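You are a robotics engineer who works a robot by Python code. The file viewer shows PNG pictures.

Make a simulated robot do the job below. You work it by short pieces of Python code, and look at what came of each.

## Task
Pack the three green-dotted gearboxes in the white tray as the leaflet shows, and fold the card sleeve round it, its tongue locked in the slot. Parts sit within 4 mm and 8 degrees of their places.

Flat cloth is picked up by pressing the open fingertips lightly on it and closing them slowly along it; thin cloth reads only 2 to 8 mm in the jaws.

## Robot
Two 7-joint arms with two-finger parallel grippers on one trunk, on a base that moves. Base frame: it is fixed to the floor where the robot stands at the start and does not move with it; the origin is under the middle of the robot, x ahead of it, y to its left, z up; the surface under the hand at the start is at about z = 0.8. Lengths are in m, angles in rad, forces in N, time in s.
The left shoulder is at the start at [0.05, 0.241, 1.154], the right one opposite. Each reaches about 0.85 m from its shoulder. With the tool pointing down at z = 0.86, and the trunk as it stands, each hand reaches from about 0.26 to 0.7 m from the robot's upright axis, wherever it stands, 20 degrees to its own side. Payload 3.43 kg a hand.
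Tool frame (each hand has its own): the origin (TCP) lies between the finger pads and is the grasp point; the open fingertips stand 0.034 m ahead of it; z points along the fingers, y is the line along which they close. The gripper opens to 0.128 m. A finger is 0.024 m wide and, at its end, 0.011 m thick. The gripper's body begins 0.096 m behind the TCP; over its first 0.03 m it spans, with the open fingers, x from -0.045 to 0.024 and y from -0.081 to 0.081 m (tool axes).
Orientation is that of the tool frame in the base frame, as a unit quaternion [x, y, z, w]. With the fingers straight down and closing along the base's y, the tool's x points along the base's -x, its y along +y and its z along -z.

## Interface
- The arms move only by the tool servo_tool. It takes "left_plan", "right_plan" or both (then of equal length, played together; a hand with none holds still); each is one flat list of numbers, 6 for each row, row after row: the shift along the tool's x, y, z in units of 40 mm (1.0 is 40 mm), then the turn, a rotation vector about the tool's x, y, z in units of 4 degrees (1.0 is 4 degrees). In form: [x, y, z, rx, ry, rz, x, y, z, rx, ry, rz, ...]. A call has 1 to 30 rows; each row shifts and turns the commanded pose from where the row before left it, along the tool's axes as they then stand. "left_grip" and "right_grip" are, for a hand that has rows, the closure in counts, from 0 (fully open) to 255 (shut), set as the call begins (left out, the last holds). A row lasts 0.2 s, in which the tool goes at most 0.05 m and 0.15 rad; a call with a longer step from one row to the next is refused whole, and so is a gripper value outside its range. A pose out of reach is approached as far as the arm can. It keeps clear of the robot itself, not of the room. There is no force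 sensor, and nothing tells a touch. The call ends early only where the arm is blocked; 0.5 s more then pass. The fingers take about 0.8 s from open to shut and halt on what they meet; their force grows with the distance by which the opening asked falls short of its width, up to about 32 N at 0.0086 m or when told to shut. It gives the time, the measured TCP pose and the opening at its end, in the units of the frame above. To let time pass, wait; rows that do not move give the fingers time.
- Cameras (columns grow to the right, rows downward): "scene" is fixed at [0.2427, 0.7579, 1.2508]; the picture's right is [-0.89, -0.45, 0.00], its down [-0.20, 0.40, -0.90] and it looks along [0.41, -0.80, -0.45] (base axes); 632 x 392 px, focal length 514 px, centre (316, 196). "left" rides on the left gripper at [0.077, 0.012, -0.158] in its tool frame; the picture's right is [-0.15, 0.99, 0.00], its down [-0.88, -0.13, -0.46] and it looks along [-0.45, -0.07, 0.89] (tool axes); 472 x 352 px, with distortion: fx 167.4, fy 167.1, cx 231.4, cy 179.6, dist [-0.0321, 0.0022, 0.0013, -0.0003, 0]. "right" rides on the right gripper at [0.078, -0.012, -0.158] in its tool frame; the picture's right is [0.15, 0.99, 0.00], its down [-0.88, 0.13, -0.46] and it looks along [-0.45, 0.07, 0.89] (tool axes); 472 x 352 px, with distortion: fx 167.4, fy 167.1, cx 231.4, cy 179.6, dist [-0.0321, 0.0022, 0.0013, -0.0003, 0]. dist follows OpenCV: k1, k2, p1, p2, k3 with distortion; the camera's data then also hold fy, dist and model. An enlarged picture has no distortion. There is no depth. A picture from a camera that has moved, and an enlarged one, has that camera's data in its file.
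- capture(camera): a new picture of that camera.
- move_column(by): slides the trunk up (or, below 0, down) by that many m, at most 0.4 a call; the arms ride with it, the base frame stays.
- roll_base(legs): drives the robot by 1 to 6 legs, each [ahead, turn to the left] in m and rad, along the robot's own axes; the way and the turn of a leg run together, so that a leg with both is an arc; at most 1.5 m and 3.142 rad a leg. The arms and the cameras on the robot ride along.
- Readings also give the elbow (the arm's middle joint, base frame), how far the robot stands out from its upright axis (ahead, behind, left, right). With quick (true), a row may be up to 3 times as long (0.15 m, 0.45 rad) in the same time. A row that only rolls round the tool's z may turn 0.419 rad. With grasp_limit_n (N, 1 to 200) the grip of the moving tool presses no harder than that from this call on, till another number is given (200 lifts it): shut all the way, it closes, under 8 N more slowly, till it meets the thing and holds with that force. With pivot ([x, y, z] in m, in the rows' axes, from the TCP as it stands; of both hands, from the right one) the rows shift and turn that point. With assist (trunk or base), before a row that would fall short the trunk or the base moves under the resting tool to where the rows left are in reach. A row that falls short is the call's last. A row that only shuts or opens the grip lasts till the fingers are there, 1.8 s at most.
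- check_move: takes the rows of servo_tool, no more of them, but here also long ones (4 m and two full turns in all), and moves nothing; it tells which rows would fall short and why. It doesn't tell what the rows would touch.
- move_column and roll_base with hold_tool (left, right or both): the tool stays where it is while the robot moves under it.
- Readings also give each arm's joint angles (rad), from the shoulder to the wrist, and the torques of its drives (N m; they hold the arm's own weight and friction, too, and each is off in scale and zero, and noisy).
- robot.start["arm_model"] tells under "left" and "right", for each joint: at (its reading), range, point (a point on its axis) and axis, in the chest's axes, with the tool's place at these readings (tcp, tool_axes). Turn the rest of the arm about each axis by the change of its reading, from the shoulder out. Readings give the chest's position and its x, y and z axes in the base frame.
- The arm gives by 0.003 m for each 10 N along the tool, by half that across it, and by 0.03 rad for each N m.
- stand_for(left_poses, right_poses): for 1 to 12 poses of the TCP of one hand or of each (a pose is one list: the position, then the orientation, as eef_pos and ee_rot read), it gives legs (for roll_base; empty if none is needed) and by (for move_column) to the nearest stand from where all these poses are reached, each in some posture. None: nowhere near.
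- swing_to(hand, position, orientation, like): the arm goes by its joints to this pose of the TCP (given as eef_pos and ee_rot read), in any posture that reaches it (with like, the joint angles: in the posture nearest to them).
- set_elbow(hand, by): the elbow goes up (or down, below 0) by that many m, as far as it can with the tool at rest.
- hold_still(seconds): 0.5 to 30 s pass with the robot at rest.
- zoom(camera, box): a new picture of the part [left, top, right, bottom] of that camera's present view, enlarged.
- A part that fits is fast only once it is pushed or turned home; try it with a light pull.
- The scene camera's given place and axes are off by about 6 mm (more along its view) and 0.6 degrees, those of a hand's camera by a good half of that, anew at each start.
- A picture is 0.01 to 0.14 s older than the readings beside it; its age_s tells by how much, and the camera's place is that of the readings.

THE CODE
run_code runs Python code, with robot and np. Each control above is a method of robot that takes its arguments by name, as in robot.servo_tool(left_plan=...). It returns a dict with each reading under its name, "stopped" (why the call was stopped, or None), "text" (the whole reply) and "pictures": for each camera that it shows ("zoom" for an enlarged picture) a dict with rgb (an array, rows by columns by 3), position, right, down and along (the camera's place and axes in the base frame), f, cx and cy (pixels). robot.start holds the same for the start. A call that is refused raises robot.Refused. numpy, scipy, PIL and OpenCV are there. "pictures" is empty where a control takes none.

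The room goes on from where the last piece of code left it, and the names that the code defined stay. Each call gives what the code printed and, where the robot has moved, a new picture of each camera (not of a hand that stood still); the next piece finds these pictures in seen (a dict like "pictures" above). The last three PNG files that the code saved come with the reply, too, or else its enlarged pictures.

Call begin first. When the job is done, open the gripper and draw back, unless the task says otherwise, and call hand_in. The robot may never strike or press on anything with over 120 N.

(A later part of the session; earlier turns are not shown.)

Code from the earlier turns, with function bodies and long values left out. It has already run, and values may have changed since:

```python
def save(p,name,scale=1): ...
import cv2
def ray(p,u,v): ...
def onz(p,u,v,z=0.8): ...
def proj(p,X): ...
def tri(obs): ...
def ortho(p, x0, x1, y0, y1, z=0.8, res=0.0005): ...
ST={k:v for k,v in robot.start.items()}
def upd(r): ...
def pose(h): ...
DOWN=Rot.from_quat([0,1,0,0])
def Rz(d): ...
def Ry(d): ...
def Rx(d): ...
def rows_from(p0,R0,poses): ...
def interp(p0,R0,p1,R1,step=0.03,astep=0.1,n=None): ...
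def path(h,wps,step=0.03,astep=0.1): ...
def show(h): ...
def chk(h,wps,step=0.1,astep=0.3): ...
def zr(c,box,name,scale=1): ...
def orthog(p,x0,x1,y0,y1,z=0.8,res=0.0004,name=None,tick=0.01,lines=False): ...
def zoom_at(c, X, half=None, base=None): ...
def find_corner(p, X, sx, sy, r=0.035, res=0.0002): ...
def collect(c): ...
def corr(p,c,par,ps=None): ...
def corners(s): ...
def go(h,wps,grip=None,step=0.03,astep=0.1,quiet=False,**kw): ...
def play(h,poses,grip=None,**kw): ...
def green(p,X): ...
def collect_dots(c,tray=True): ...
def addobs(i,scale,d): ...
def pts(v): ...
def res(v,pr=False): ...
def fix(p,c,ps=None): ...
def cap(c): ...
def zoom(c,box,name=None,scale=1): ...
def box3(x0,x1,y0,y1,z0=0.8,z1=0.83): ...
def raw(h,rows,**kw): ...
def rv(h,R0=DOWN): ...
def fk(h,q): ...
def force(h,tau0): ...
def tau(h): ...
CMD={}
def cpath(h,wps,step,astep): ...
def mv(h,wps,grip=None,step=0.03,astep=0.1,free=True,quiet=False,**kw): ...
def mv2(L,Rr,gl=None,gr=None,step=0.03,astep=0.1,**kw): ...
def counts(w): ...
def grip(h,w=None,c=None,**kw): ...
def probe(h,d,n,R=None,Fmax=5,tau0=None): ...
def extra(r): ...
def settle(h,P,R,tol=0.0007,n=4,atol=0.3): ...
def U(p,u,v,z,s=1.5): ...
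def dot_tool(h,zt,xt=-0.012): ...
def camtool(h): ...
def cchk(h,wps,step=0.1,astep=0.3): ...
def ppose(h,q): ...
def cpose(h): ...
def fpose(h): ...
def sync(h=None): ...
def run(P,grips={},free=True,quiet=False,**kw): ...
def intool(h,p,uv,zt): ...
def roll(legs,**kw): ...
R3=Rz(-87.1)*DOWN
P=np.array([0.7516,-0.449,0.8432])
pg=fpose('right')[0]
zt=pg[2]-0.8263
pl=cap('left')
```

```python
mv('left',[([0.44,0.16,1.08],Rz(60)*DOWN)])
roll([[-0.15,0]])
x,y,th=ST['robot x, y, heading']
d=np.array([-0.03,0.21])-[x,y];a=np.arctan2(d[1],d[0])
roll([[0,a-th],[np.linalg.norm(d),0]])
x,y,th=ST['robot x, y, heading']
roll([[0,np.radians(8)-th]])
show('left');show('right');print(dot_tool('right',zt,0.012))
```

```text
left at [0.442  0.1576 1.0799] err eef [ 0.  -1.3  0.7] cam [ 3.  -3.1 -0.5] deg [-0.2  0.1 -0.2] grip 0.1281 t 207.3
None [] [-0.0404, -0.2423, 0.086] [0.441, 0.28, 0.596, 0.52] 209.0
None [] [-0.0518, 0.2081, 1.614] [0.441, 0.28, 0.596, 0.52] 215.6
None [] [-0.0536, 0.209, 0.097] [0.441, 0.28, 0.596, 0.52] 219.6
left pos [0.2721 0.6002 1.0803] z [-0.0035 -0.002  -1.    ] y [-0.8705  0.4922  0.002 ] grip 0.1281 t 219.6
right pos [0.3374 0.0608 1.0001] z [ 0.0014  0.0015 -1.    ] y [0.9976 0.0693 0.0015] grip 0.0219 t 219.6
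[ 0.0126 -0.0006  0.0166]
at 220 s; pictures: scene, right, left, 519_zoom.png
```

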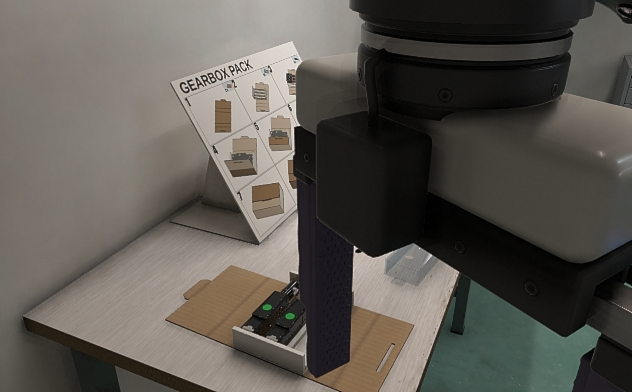

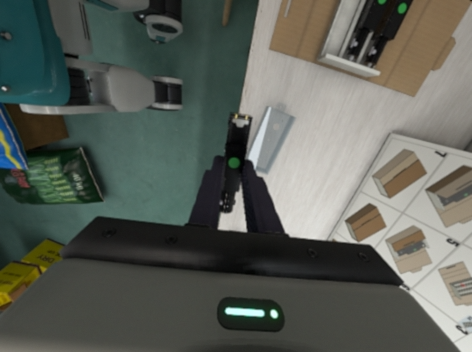

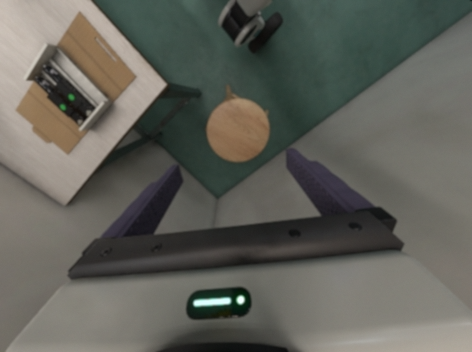

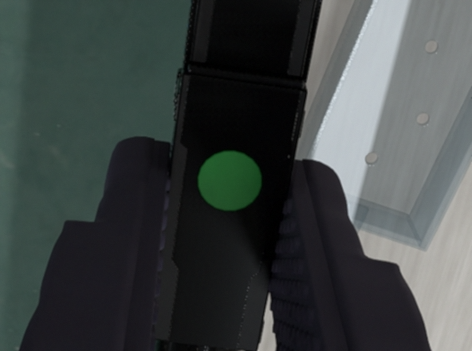

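```python
RQ=Rz(-90.9)*DOWN
cchk('right',[([0.45,0.2,0.96],RQ),([0.475,0.30,0.90],RQ),([0.475,0.30,0.848],RQ)])
mv('left',[([0.30,0.58,0.93],Rz(30)*DOWN)])
```

```text
every row is in reach
left at [0.3013 0.5814 0.9313] err eef [0.5 1.9 0.7] cam [1.8 1.1 1.6] deg [ 0.   0.2 -0.2] grip 0.1281 t 221.3
at 221 s; pictures: scene, left
```

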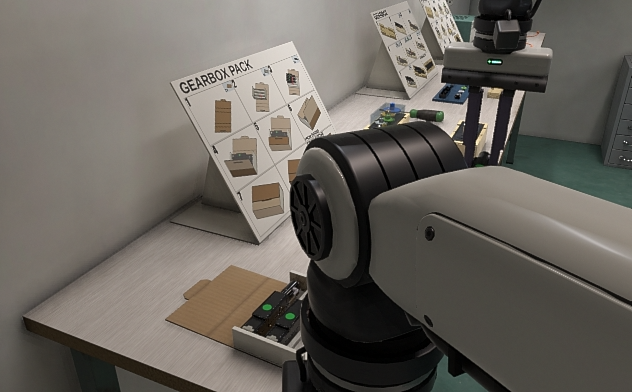

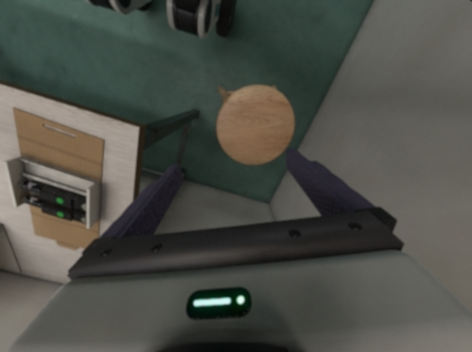

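```python
mv('left',[([0.20,0.60,0.86],Rz(40)*DOWN)])
mv('right',[([0.45,0.2,0.96],RQ),([0.475,0.30,0.905],RQ)],step=0.02)
mv('right',[([0.475,0.30,0.884],RQ)],step=0.006)
print(dot_tool('right',zt,0.012))
p=zoom_at('right',box3(0.45,0.57,0.21,0.38));orthog(p,0.44,0.58,0.20,0.39,z=0.8315,res=0.0002,name='a.png',tick=0.005);print(p['position'])
ps=zoom_at('scene',box3(0.44,0.56,0.24,0.37,0.8,0.86));save(ps,'b.png',1.5)
```

```text
left at [0.1984 0.5992 0.8577] err eef [-2.6  0.5 -2.8] cam [-1.  -1.5 -2. ] deg [-0.2 -0.5 -0. ] grip 0.1281 t 222.7
right at [0.4725 0.2996 0.9048] err eef [-1.7 -1.4 -0.8] cam [-2.9  0.2  0.2] deg [-0.  -0.3  0. ] grip 0.0219 t 226.4
right at [0.4765 0.3005 0.8855] err eef [ 1.6 -0.4  1.3] cam [1.5 1.  1.6] deg [-0.  -0.3  0.1] grip 0.0219 t 227.6
[ 0.0126 -0.0006  0.0166]
[0.4636 0.3791 1.0393]
at 228 s; pictures: scene, right, left, a.png, b.png
```

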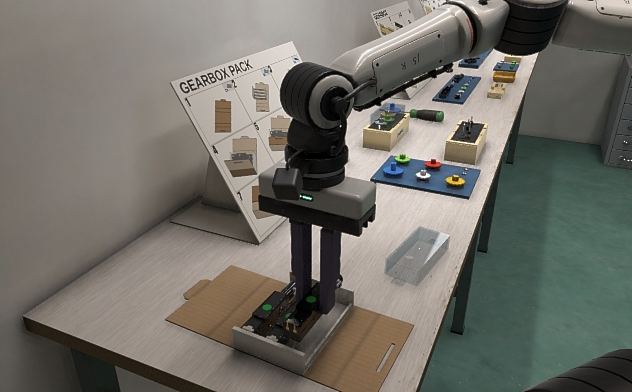

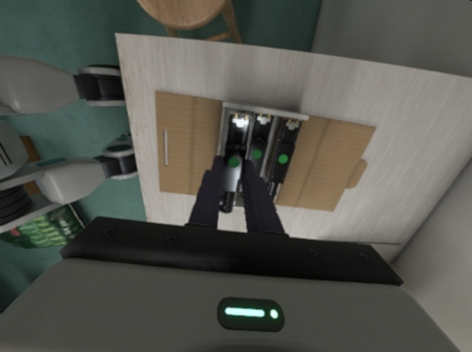

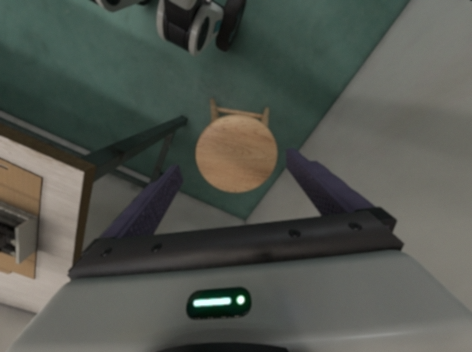

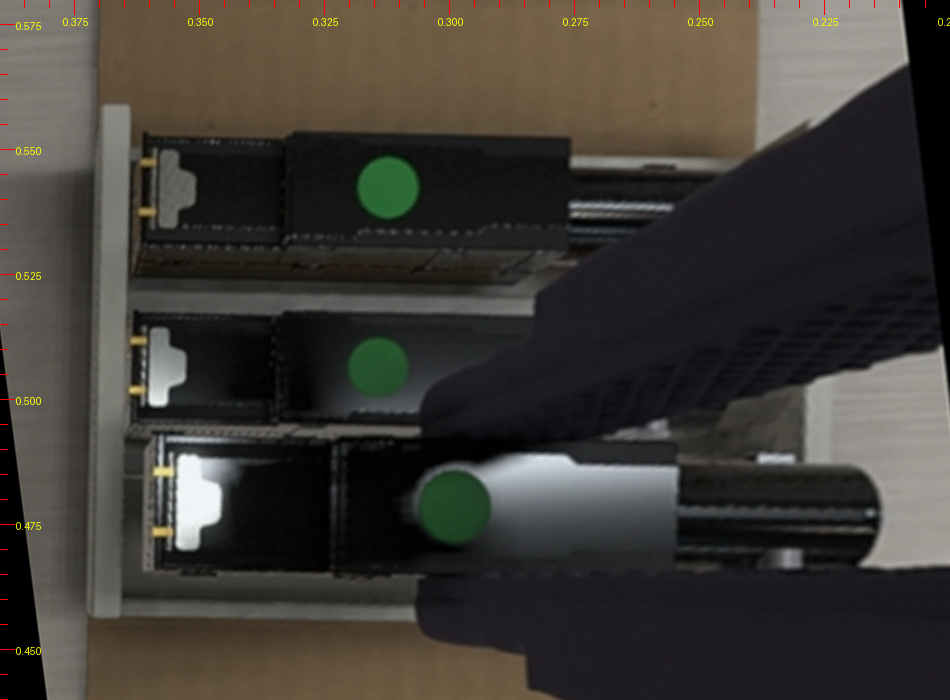

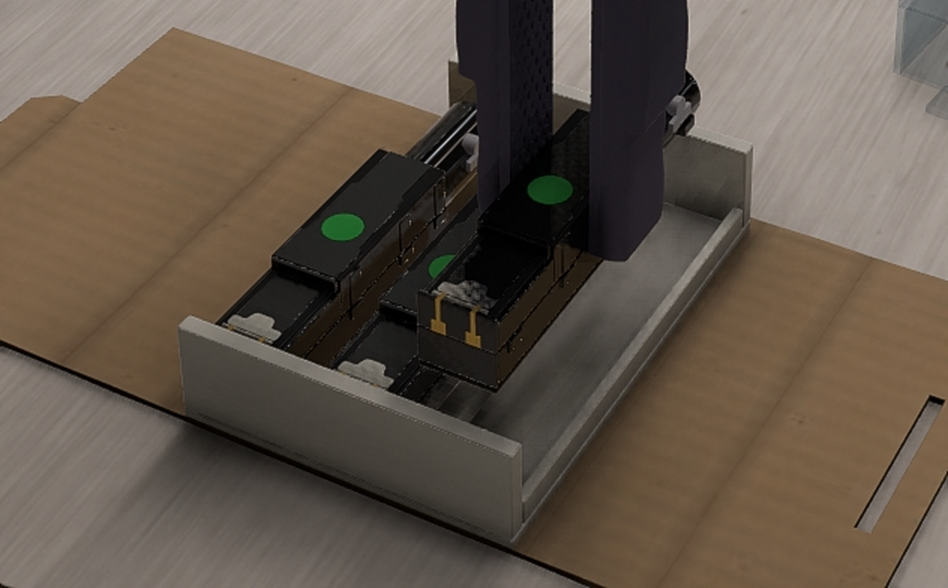

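```python
c=CMD['right'][0];RQ=Rz(-91.2)*DOWN
Q=np.array([0.475+0.0015*0.8-0.0041,0.30+0.0004+0.0006,pg[2]+0.0056]);print(Q,c)
mv('right',[(Q+[0,0,0.033],RQ,0.002)],free=False)
t0=tau('right')
mv('right',[(Q+[0,0,0.020],RQ,0.003)],free=False);print(force('right',t0))
p=zoom_at('right',box3(0.45,0.57,0.21,0.38));orthog(p,0.44,0.58,0.20,0.39,z=0.8315,res=0.0002,name='a.png',tick=0.005);print(p['position'])
ps=zoom_at('scene',box3(0.44,0.56,0.24,0.37,0.8,0.86));save(ps,'b.png',1.5)
```

```text
[0.4721 0.301  0.8485] [0.4756 0.3002 0.8846]
right at [0.4741 0.2999 0.8807] err eef [ 2.7 -0.8  0.2] cam [ 1.6 -1.3 -1.3] deg [-0.2  0.2  0.4] grip 0.0219 t 228.4
right at [0.4728 0.3008 0.8685] err eef [ 1.2 -0.3 -0.7] cam [ 0.4 -0.1  0.4] deg [-0.2  0.2  0.4] grip 0.0219 t 229.7
[-0.1094  0.0037 -0.0113]
[0.4606 0.3798 1.0221]
at 230 s; pictures: scene, right, a.png, b.png
```

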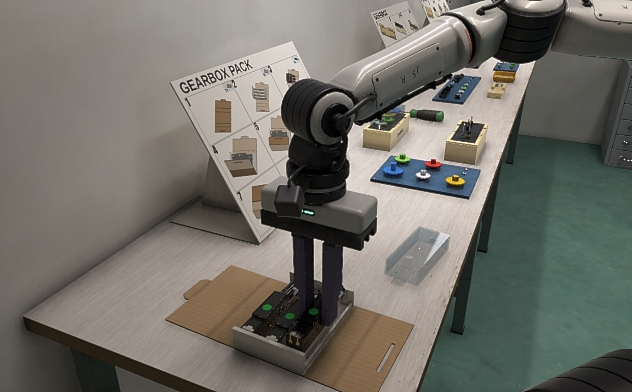

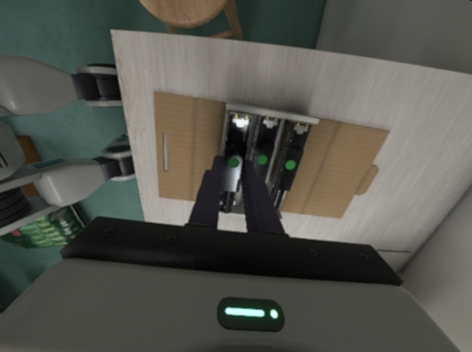

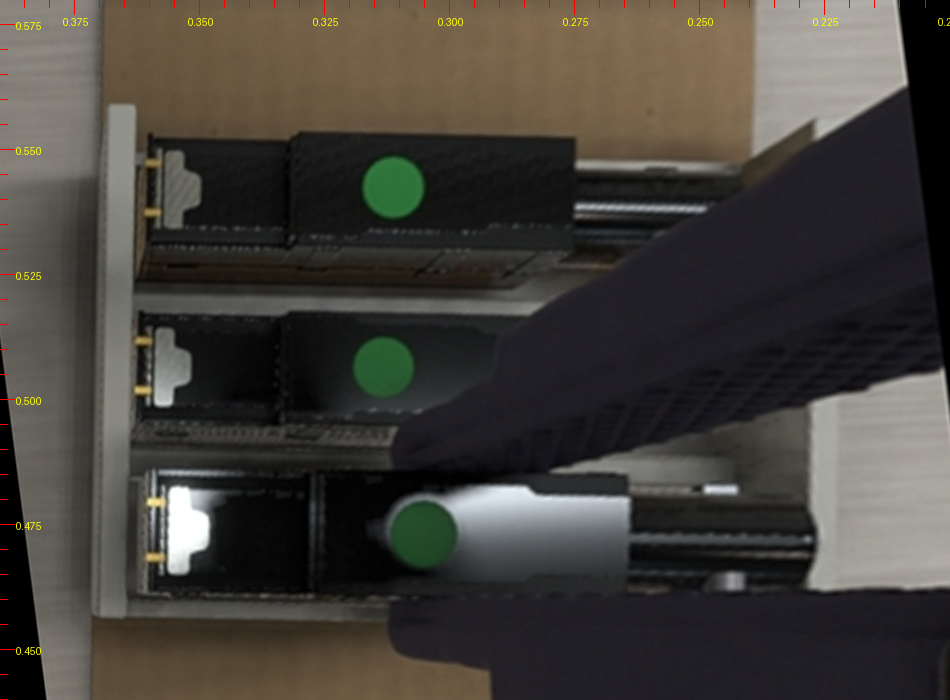

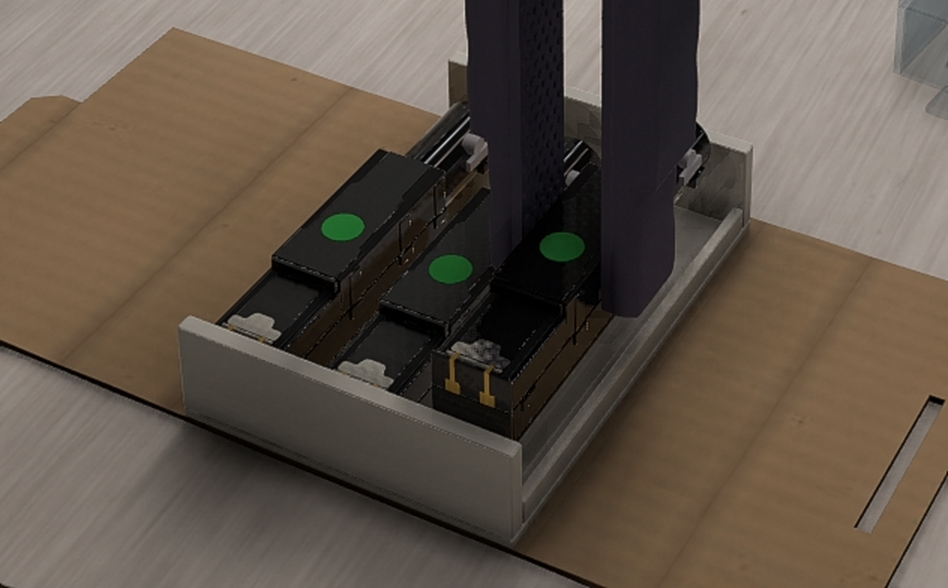

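```python
Q[1]-=0.0004
mv('right',[(Q+[0,0,0.0135],RQ,0.002)],free=False);F=force('right',t0);print(F);assert F[2]<2
probe('right',[0,0,-0.0015],11,Fmax=2.5,tau0=t0)
print(fpose('right')[0])
p=zoom_at('right',box3(0.45,0.57,0.21,0.38));orthog(p,0.44,0.58,0.20,0.39,z=0.8315,res=0.0002,name='a.png',tick=0.005)
```

```text
right at [0.4728 0.3017 0.8604] err eef [ 0.5  1.8 -0.9] cam [ 0.8  0.8 -2. ] deg [-0.2  0.3  0.3] grip 0.0219 t 230.9
[-0.1209  0.0861 -0.7878]
cmd [0.4721 0.3006 0.8605] err [ 1.7  0.  -0.5] F [-0.2 -0.   0.2]
cmd [0.4721 0.3006 0.859 ] err [-0.2 -1.  -0.4] F [-0.   0.   0.2]
cmd [0.4721 0.3006 0.8575] err [-0.1 -1.1  1.1] F [ 0.1  0.1 -0.1]
cmd [0.4721 0.3006 0.856 ] err [ 1.1 -0.1 -0.6] F [-0.2 -0.   0.5]
cmd [0.4721 0.3006 0.8545] err [0.2 0.7 1. ] F [-0.2 -0.1  0.4]
cmd [0.4721 0.3006 0.853 ] err [0.3 0.2 0.3] F [-0.2 -0.2  0.3]
cmd [0.4721 0.3006 0.8515] err [ 1.5  0.4 -0.1] F [ 0.  -0.1  0.4]
cmd [0.4721 0.3006 0.85  ] err [1.1 0.7 0.8] F [-0.2 -0.2  0.5]
cmd [0.4721 0.3006 0.8485] err [ 1.3 -0.1  1.3] F [-0.2 -0.2  0.3]
cmd [0.4721 0.3006 0.847 ] err [3.5 0.6 2.2] F [-0.  -0.2  3.2]
[0.4749 0.3005 0.8492]
at 236 s; pictures: scene, right, a.png
```

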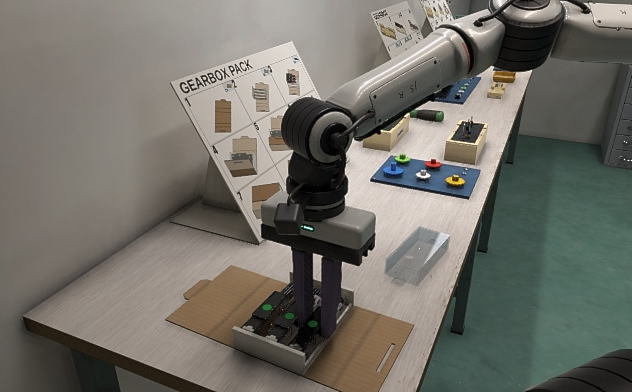

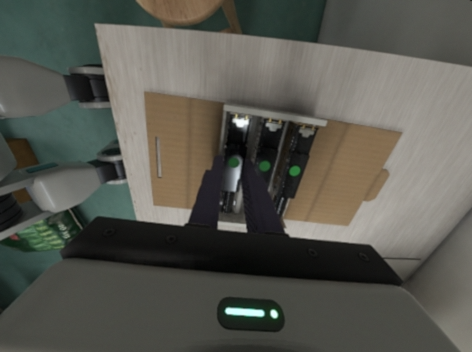

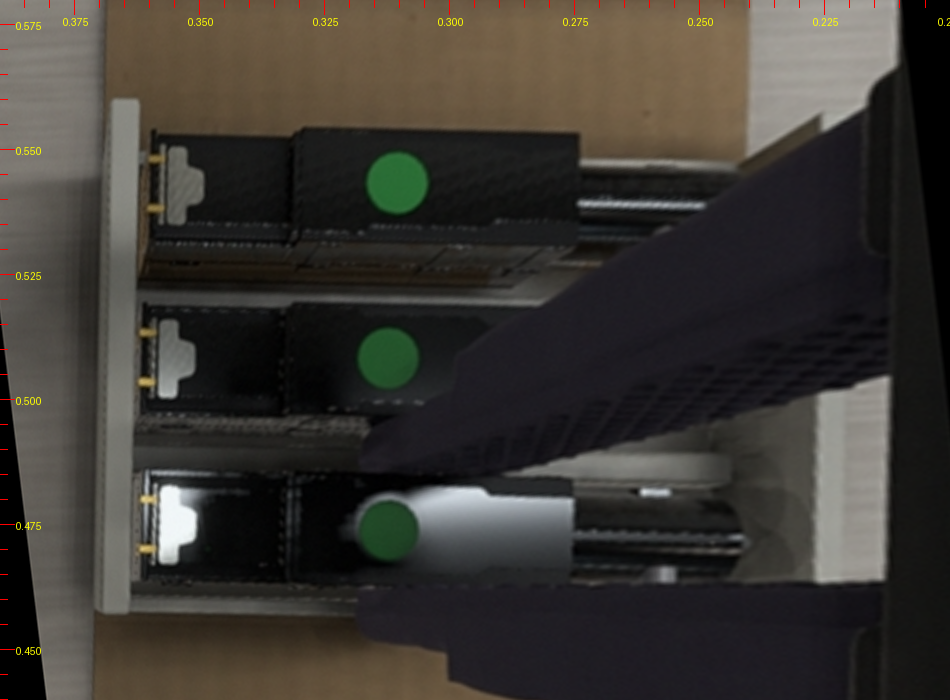

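```python
mv('right',[(Q+[-0.0006,0,0.0003],RQ,0.002)],free=False)
grip('right',0.0253)
mv('right',[(Q+[-0.001,0,0.022],RQ,0.004),(Q+[0,0,0.07],RQ,0.02)],free=False)
mv('right',[([0.51,0.255,0.925],RQ)],grip=counts(0.128))
p=zoom_at('right',box3(0.45,0.57,0.21,0.38));orthog(p,0.44,0.58,0.20,0.39,z=0.8315,res=0.0002,name='a.png',tick=0.005);print(p['position'])
ps=zoom_at('scene',box3(0.44,0.58,0.22,0.37,0.8,0.84));save(ps,'b.png',1.5)
```

```text
right at [0.4732 0.3003 0.8481] err eef [ 2.5  0.5 -0.9] cam [ 1.3 -0.8 -0.5] deg [-0.2  0.1 -0.2] grip 0.0219 t 236.3
right grip 0.0291 None
right at [0.4732 0.3009 0.9173] err eef [ 1.4  0.1 -0.4] cam [ 0.9  0.4 -1.6] deg [-0.2  0.1 -0.2] grip 0.025 t 239.6
right at [0.5104 0.2538 0.9248] err eef [ 0.3 -1.3  0.4] cam [ 0.5 -1.2 -0.5] deg [ 0.1  0.3 -0.1] grip 0.1283 t 240.9
[0.4998 0.3322 1.0781]
at 241 s; pictures: scene, right, a.png, b.png
```

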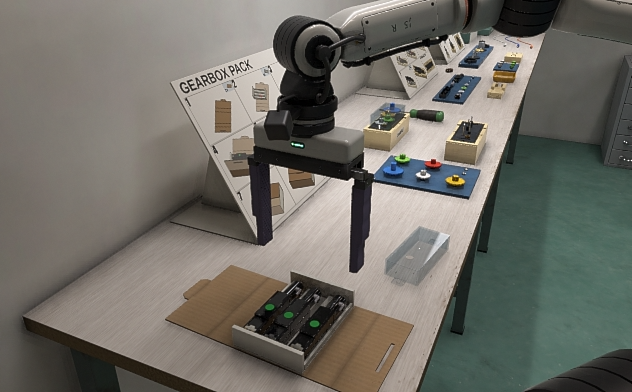

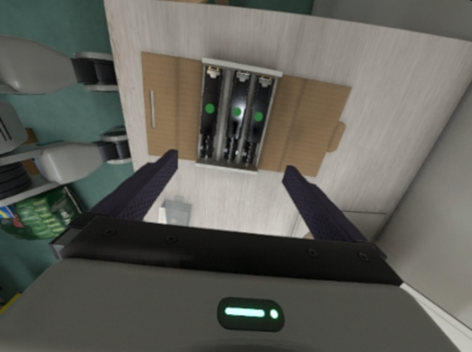

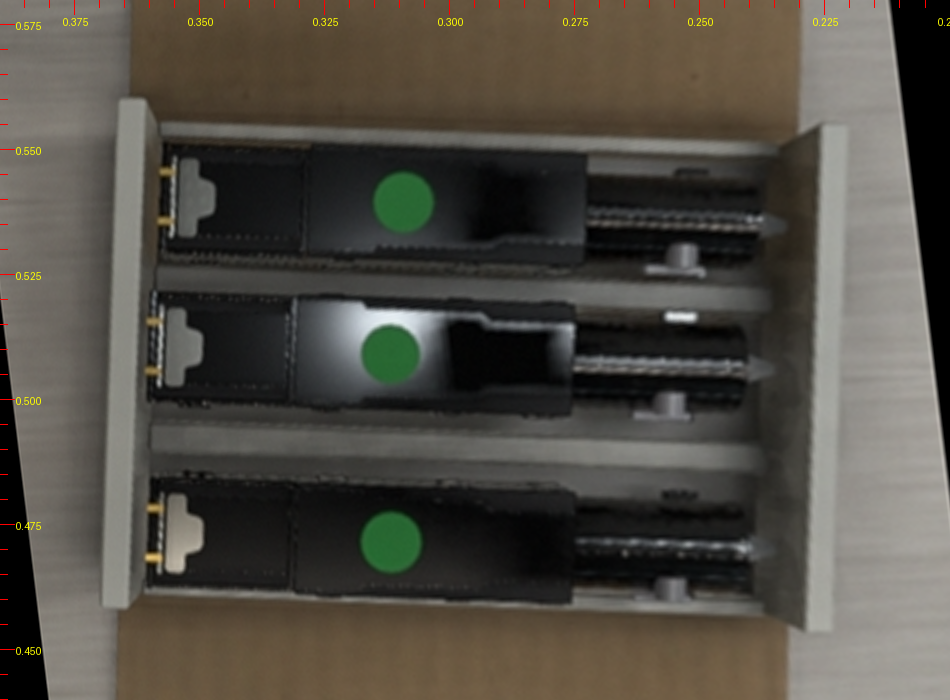

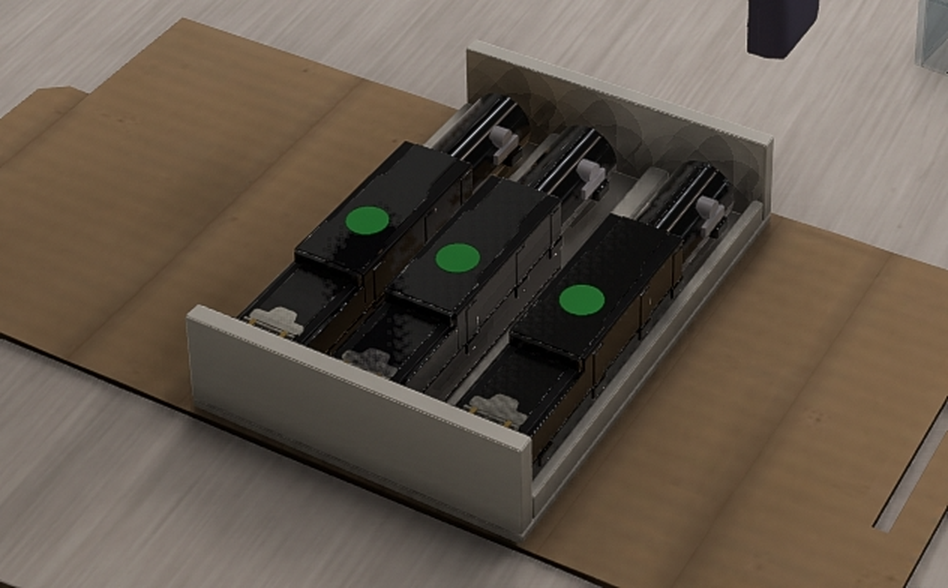

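```python
ps=zoom('scene',[150,240,430,392]);orthog(ps,0.36,0.70,0.19,0.40,z=0.8027,res=0.0003,name='a.png',tick=0.005)
p=zoom_at('right',box3(0.37,0.69,0.21,0.38));orthog(p,0.36,0.70,0.19,0.40,z=0.8027,res=0.0003,name='b.png',tick=0.005)
```

```text
at 241 s; pictures: a.png, b.png
```

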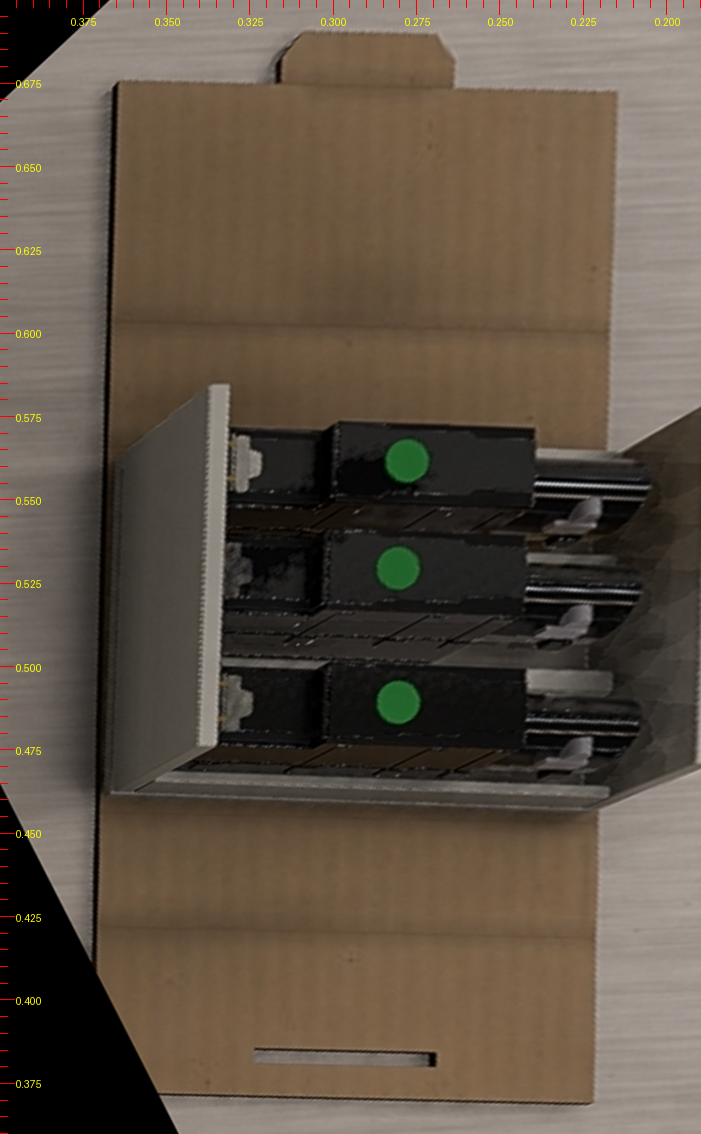

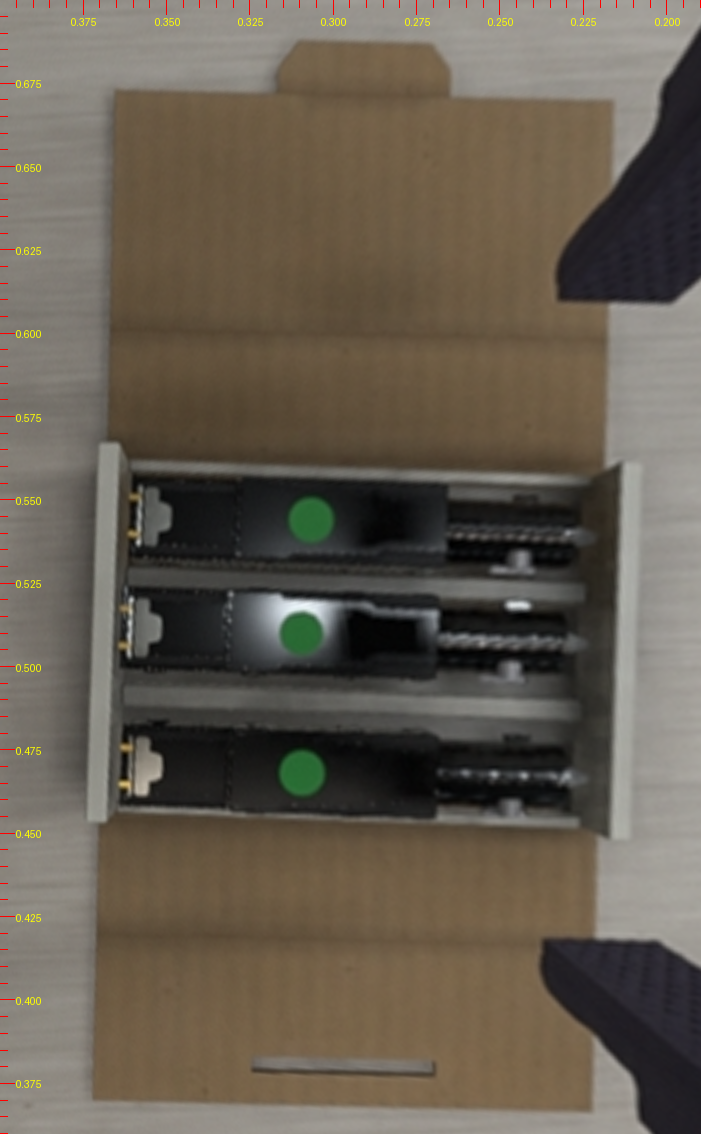

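```python
RF=Ry(2)*Rz(-1.2)*DOWN
P=np.array([0.3685-0.012-0.005,0.285,0.834])
cchk('right',[([0.42,0.27,0.92],Rz(-45)*DOWN),(P+[0,0,0.04],RF),(P,RF),(P+[0.09,0,0.07],RF)])
mv('right',[([0.42,0.27,0.92],Rz(-45)*DOWN),(P+[0,0,0.04],RF),(P+[0,0,0.008],RF,0.01)],grip=counts(0.06))
mv('right',[(P+[0,0,0.004],RF,0.002)])
t0=tau('right')
probe('right',[0,0,-0.001],8,Fmax=1.6,tau0=t0)
print(fpose('right')[0])
ps=zoom_at('scene',box3(0.34,0.42,0.24,0.33,0.8,0.82));save(ps,'a.png',1.5)
p=zoom_at('right',box3(0.33,0.42,0.22,0.35,0.8,0.8));save(p['rgb'][::-1,::-1].copy(),'b.png',2)
```

```text
every row is in reach
right at [0.3523 0.286  0.8408] err eef [ 0.5  0.  -1.5] cam [ 1.   1.6 -1. ] deg [0.1 0.2 0.1] grip 0.0607 t 245.4
right at [0.3521 0.2843 0.8379] err eef [ 1.  -0.8  0.7] cam [ 0.4 -0.7 -0.5] deg [0.1 0.2 0.1] grip 0.0607 t 246.2
cmd [0.3517 0.2847 0.837 ] err [-0.   1.5  0.2] F [-0.1  0.1  0.1]
cmd [0.3517 0.2847 0.836 ] err [-0.   1.4  1.1] F [ 0.2  0.3 -1. ]
cmd [0.3517 0.2847 0.835 ] err [ 1.1 -0.3  1.8] F [ 0.2  0.2 -0.7]
cmd [0.3517 0.2847 0.834 ] err [ 1.3 -0.4  0.5] F [0.1 0.1 0.2]
cmd [0.3517 0.2847 0.833 ] err [ 1.3 -0.4  1.5] F [ 0.2 -0.   0. ]
cmd [0.3517 0.2847 0.832 ] err [ 1.1 -0.5  2.5] F [1.1 0.  4.7]
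[0.3518 0.2853 0.8347]
at 249 s; pictures: scene, right, a.png, b.png
```

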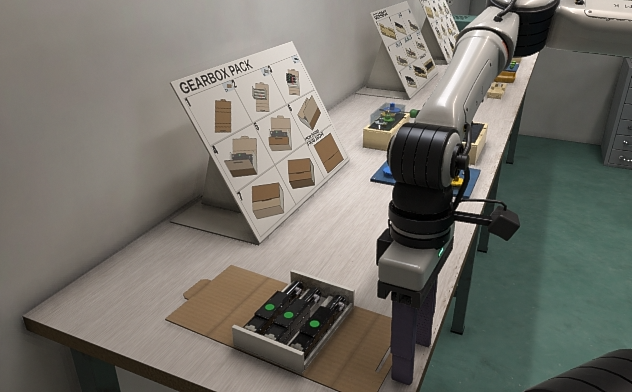

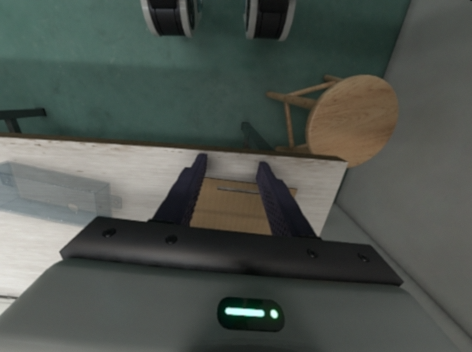

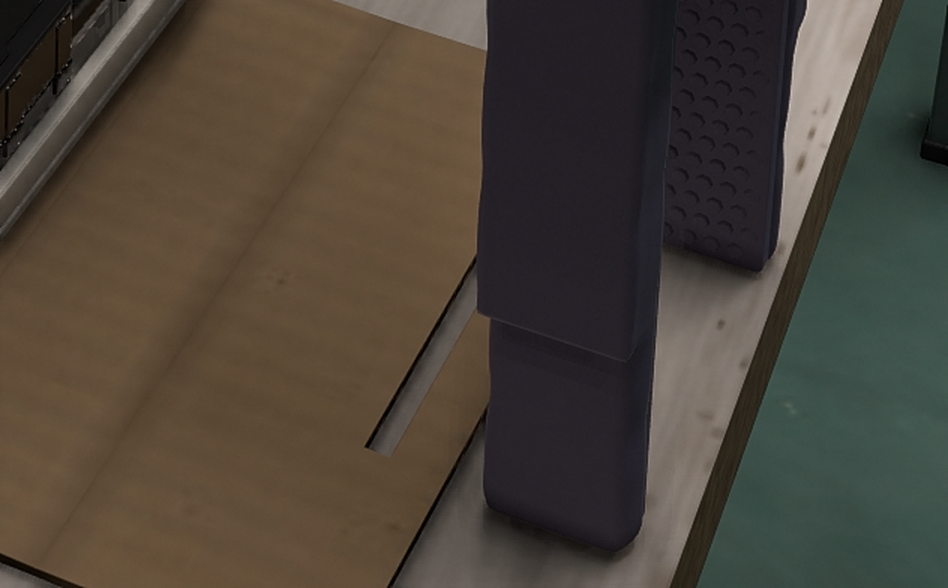

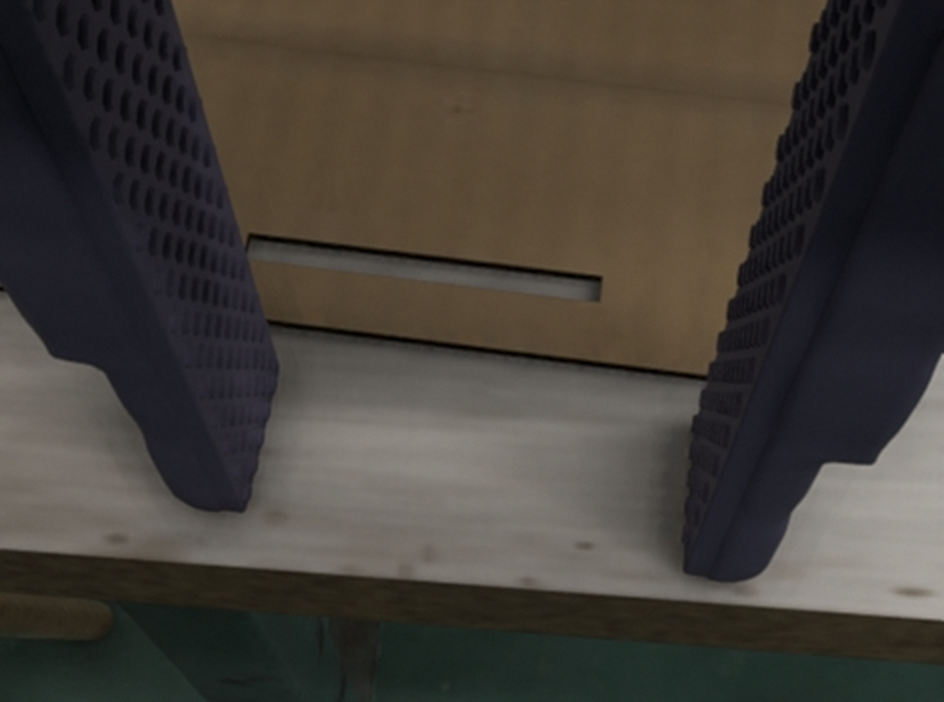

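```python
mv('right',[([0.3517,0.2847,0.8329],RF)],free=False);print(force('right',t0))
def sdots():
    p=zoom('scene',[230,270,340,345]);out=[]
    im=p['rgb'].astype(float);g=im[...,1]-(im[...,0]+im[...,2])/2
    n,lab,st,cen=cv2.connectedComponentsWithStats((g>30).astype(np.uint8))
    return [onz(p,*cen[i],0.8315)[:2] for i in range(1,n) if st[i,4]>300]
print(sdots())
for i in range(8):
    probe('right',[0.001,0,0],1,Fmax=1.6,tau0=t0);d=sdots();print('   ',d)
ps=zoom_at('scene',box3(0.34,0.42,0.24,0.33,0.8,0.82));save(ps,'a.png',1.5)
p=zoom_at('right',box3(0.33,0.42,0.22,0.35,0.8,0.8));save(p['rgb'][::-1,::-1].copy(),'b.png',2)
```

```text
right at [0.3526 0.285  0.8338] err eef [ 1.  -0.4  1.6] cam [0.8 0.7 0.5] deg [ 0.  -0.1  0.2] grip 0.0608 t 249.0
[ 0.0651 -0.1436  1.6229]
[array([0.5415, 0.3088]), array([0.5114, 0.3114]), array([0.4737, 0.3113])]
cmd [0.3527 0.2847 0.8329] err [ 0.1 -0.4  1.6] F [-1.8  0.6  1.6]
    [array([0.5415, 0.3088]), array([0.5114, 0.3114]), array([0.4736, 0.3113])]
cmd [0.3537 0.2847 0.8329] err [-0.8 -0.4  1.6] F [-1.5  0.4  2. ]
    [array([0.5415, 0.3088]), array([0.5114, 0.3114]), array([0.4737, 0.3113])]
cmd [0.3547 0.2847 0.8329] err [-1.4  0.3  1.4] F [-2.5 -0.2  2.6]
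    [array([0.5415, 0.3088]), array([0.5114, 0.3114]), array([0.4737, 0.3113])]
cmd [0.3557 0.2847 0.8329] err [-1.7 -0.1  0.6] F [-2.2  0.3  1.6]
    [array([0.5415, 0.3088]), array([0.5114, 0.3114]), array([0.4737, 0.3113])]
cmd [0.3567 0.2847 0.8329] err [0.2 1.2 1.1] F [-2.5  0.5  1.9]
    [array([0.5415, 0.3088]), array([0.5114, 0.3114]), array([0.4737, 0.3113])]
cmd [0.3577 0.2847 0.8329] err [-0.4  1.2  1.1] F [-2.2 -0.2  2.5]
    [array([0.5415, 0.3088]), array([0.5114, 0.3114]), array([0.4737, 0.3113])]
cmd [0.3587 0.2847 0.8329] err [-1.4  1.2  0.1] F [-2.1  0.4  2.4]
    [array([0.5415, 0.3088]), array([0.5114, 0.3114]), array([0.4737, 0.3113])]
cmd [0.3597 0.2847 0.8329] err [-1.9  1.   0.2] F [-3.7  0.1  4.3]
    [array([0.5415, 0.3088]), array([0.5114, 0.3114]), array([0.4737, 0.3113])]
at 253 s; pictures: scene, right, a.png, b.png
```

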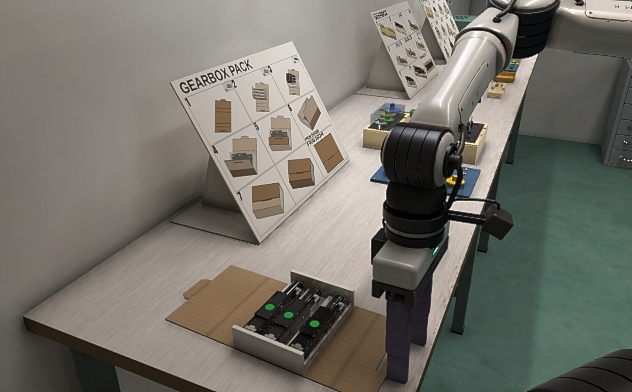

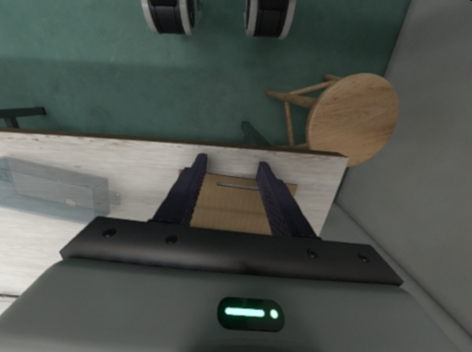

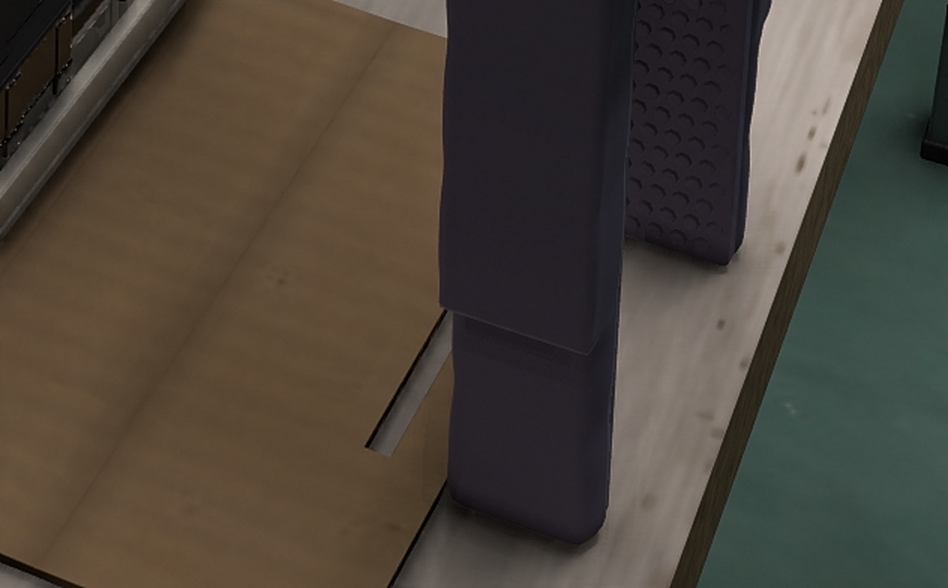

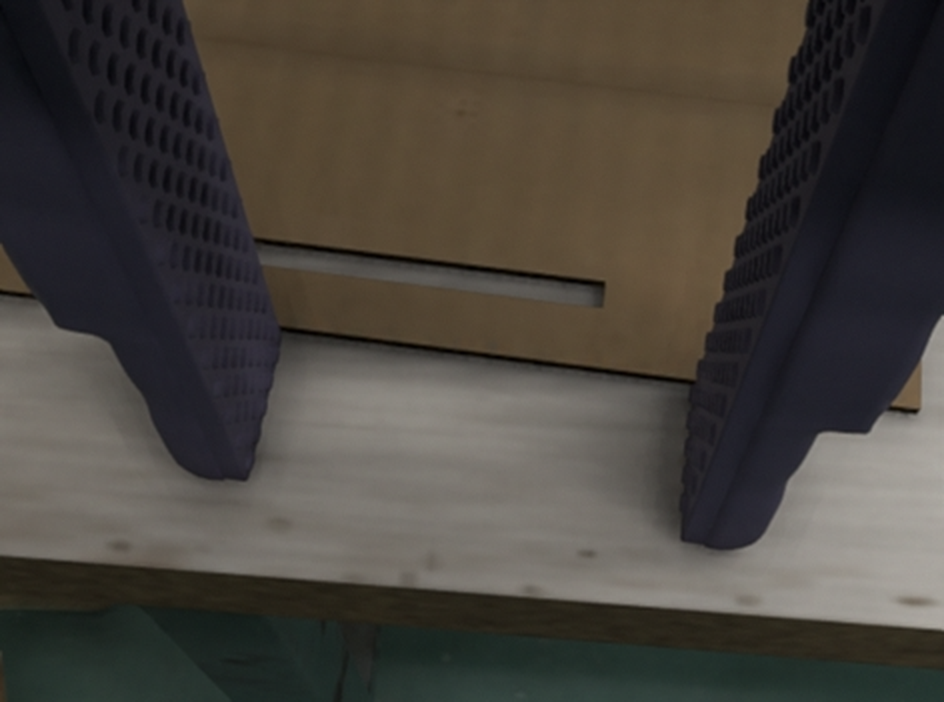

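```python
c=CMD['right'][0].copy()
mv('right',[(c+[0.001,0,0.0008],RF),(c+[0.0015,0,0.002],RF),(c+[0.002,0,0.004],RF),(c+[0.0028,0,0.007],RF)],free=False);print(force('right',t0),sdots())
ps=zoom_at('scene',box3(0.34,0.46,0.24,0.36,0.8,0.82));save(ps,'a.png',1.5)
p=zoom_at('right',box3(0.33,0.42,0.22,0.35,0.8,0.8));save(p['rgb'][::-1,::-1].copy(),'b.png',2)
```

```text
right at [0.3627 0.2851 0.8394] err eef [ 0.1  0.2 -0.6] cam [ 0.3  0.6 -0.5] deg [0.  0.  0.1] grip 0.0606 t 253.8
[-0.1135  0.1396 -1.0152] [array([0.5462, 0.3082]), array([0.516 , 0.3108]), array([0.4784, 0.3107])]
at 254 s; pictures: scene, right, a.png, b.png
```

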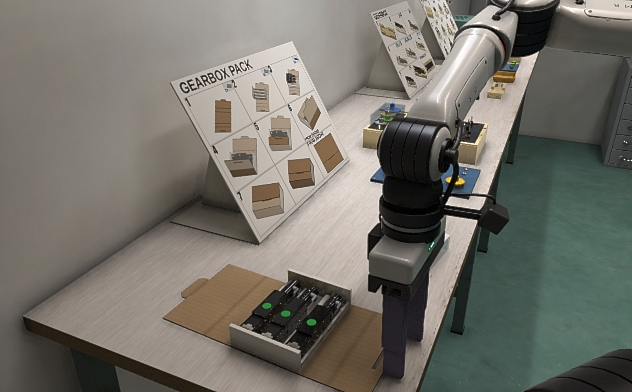

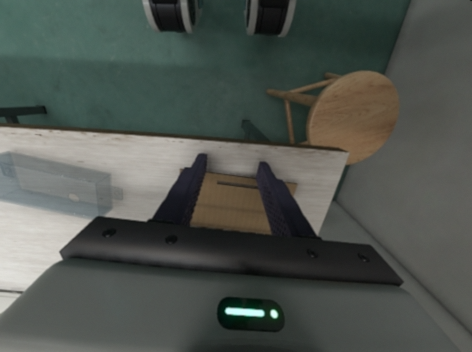

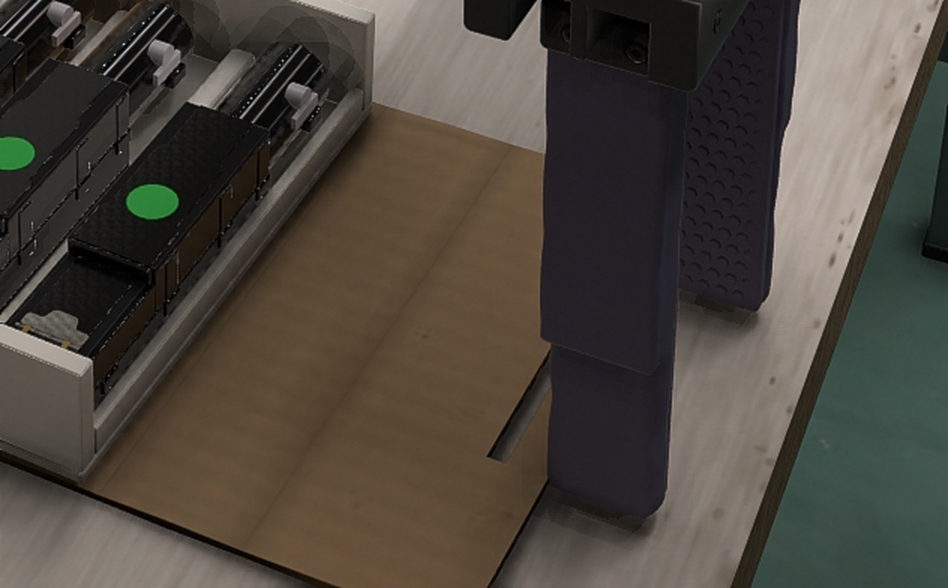

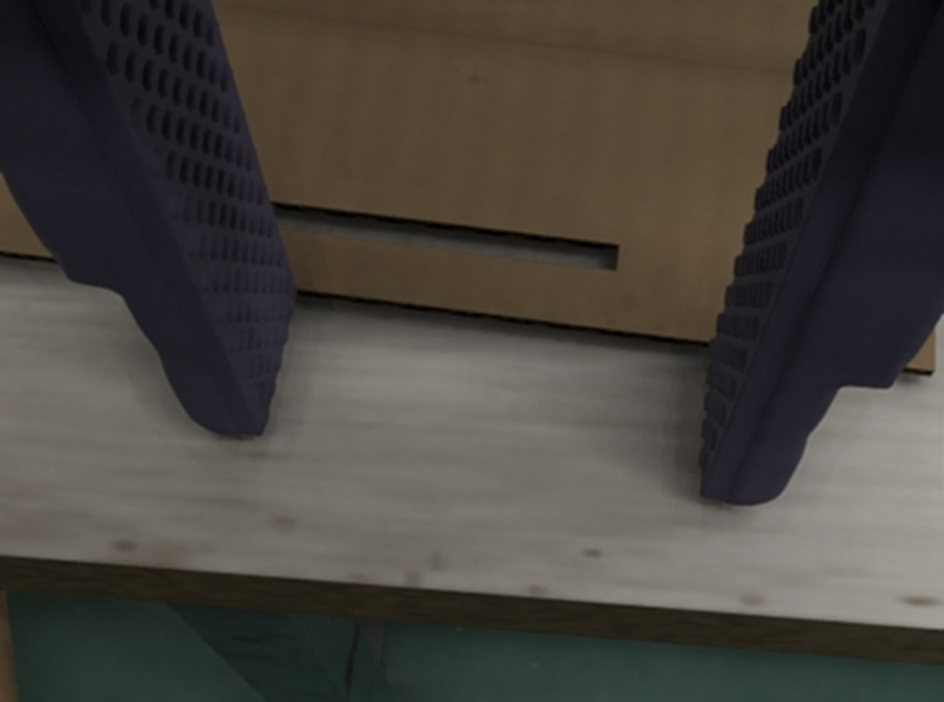

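```python
c1=CMD['right'][0].copy()
wp=[(0.0012,0.003),(0.0025,0.007),(0.004,0.011),(0.0058,0.015),(0.0078,0.019),(0.010,0.023),(0.0125,0.027)]
mv('right',[(c1+[a,0,b],RF) for a,b in wp],free=False);print(force('right',t0),sdots())
ps=zoom_at('scene',box3(0.35,0.50,0.22,0.37,0.8,0.84));save(ps,'a.png',1.5)
```

```text
right at [0.3752 0.2848 0.8659] err eef [ 0.1  0.  -1.4] cam [ 0.2  0.1 -0.8] deg [-0. -0.  0.] grip 0.0606 t 255.6
[ 0.1326  0.5749 -2.1511] [array([0.5462, 0.3082]), array([0.516 , 0.3108]), array([0.4784, 0.3107])]
at 256 s; pictures: scene, right, a.png
```

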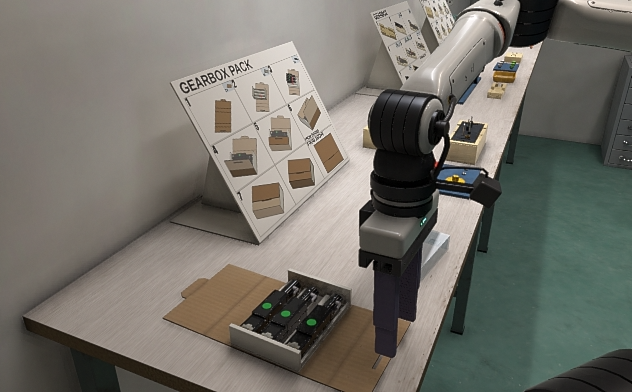

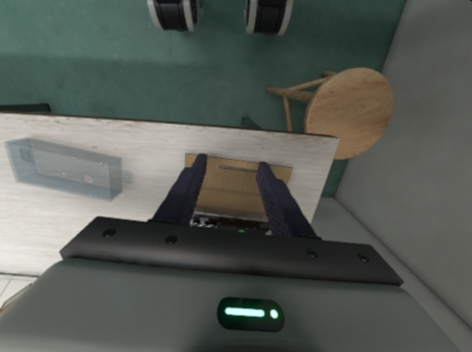

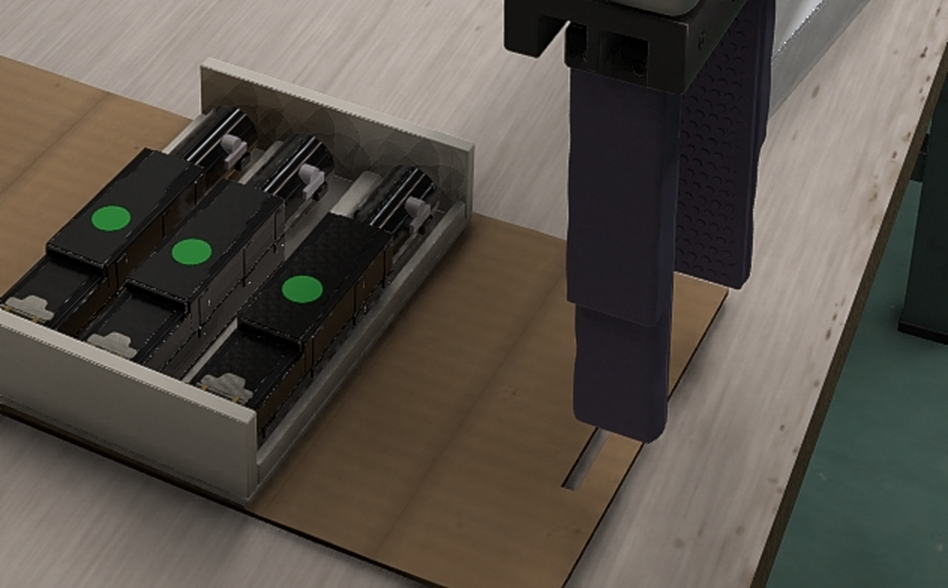

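```python
mv('right',[([0.36,0.285,0.875],RF)],grip=counts(0.10),step=0.01)
ps=zoom('scene',[300,310,420,392]);save(ps,'a.png',1.5)
p=zoom_at('right',box3(0.36,0.43,0.21,0.38,0.8,0.8));save(p,'b.png',2)
```

```text
right at [0.3603 0.2848 0.8739] err eef [ 0.1 -0.7 -1.4] cam [ 0.4  0.  -0.9] deg [ 0.  -0.   0.1] grip 0.0996 t 256.6
at 257 s; pictures: scene, right, a.png, b.png
```

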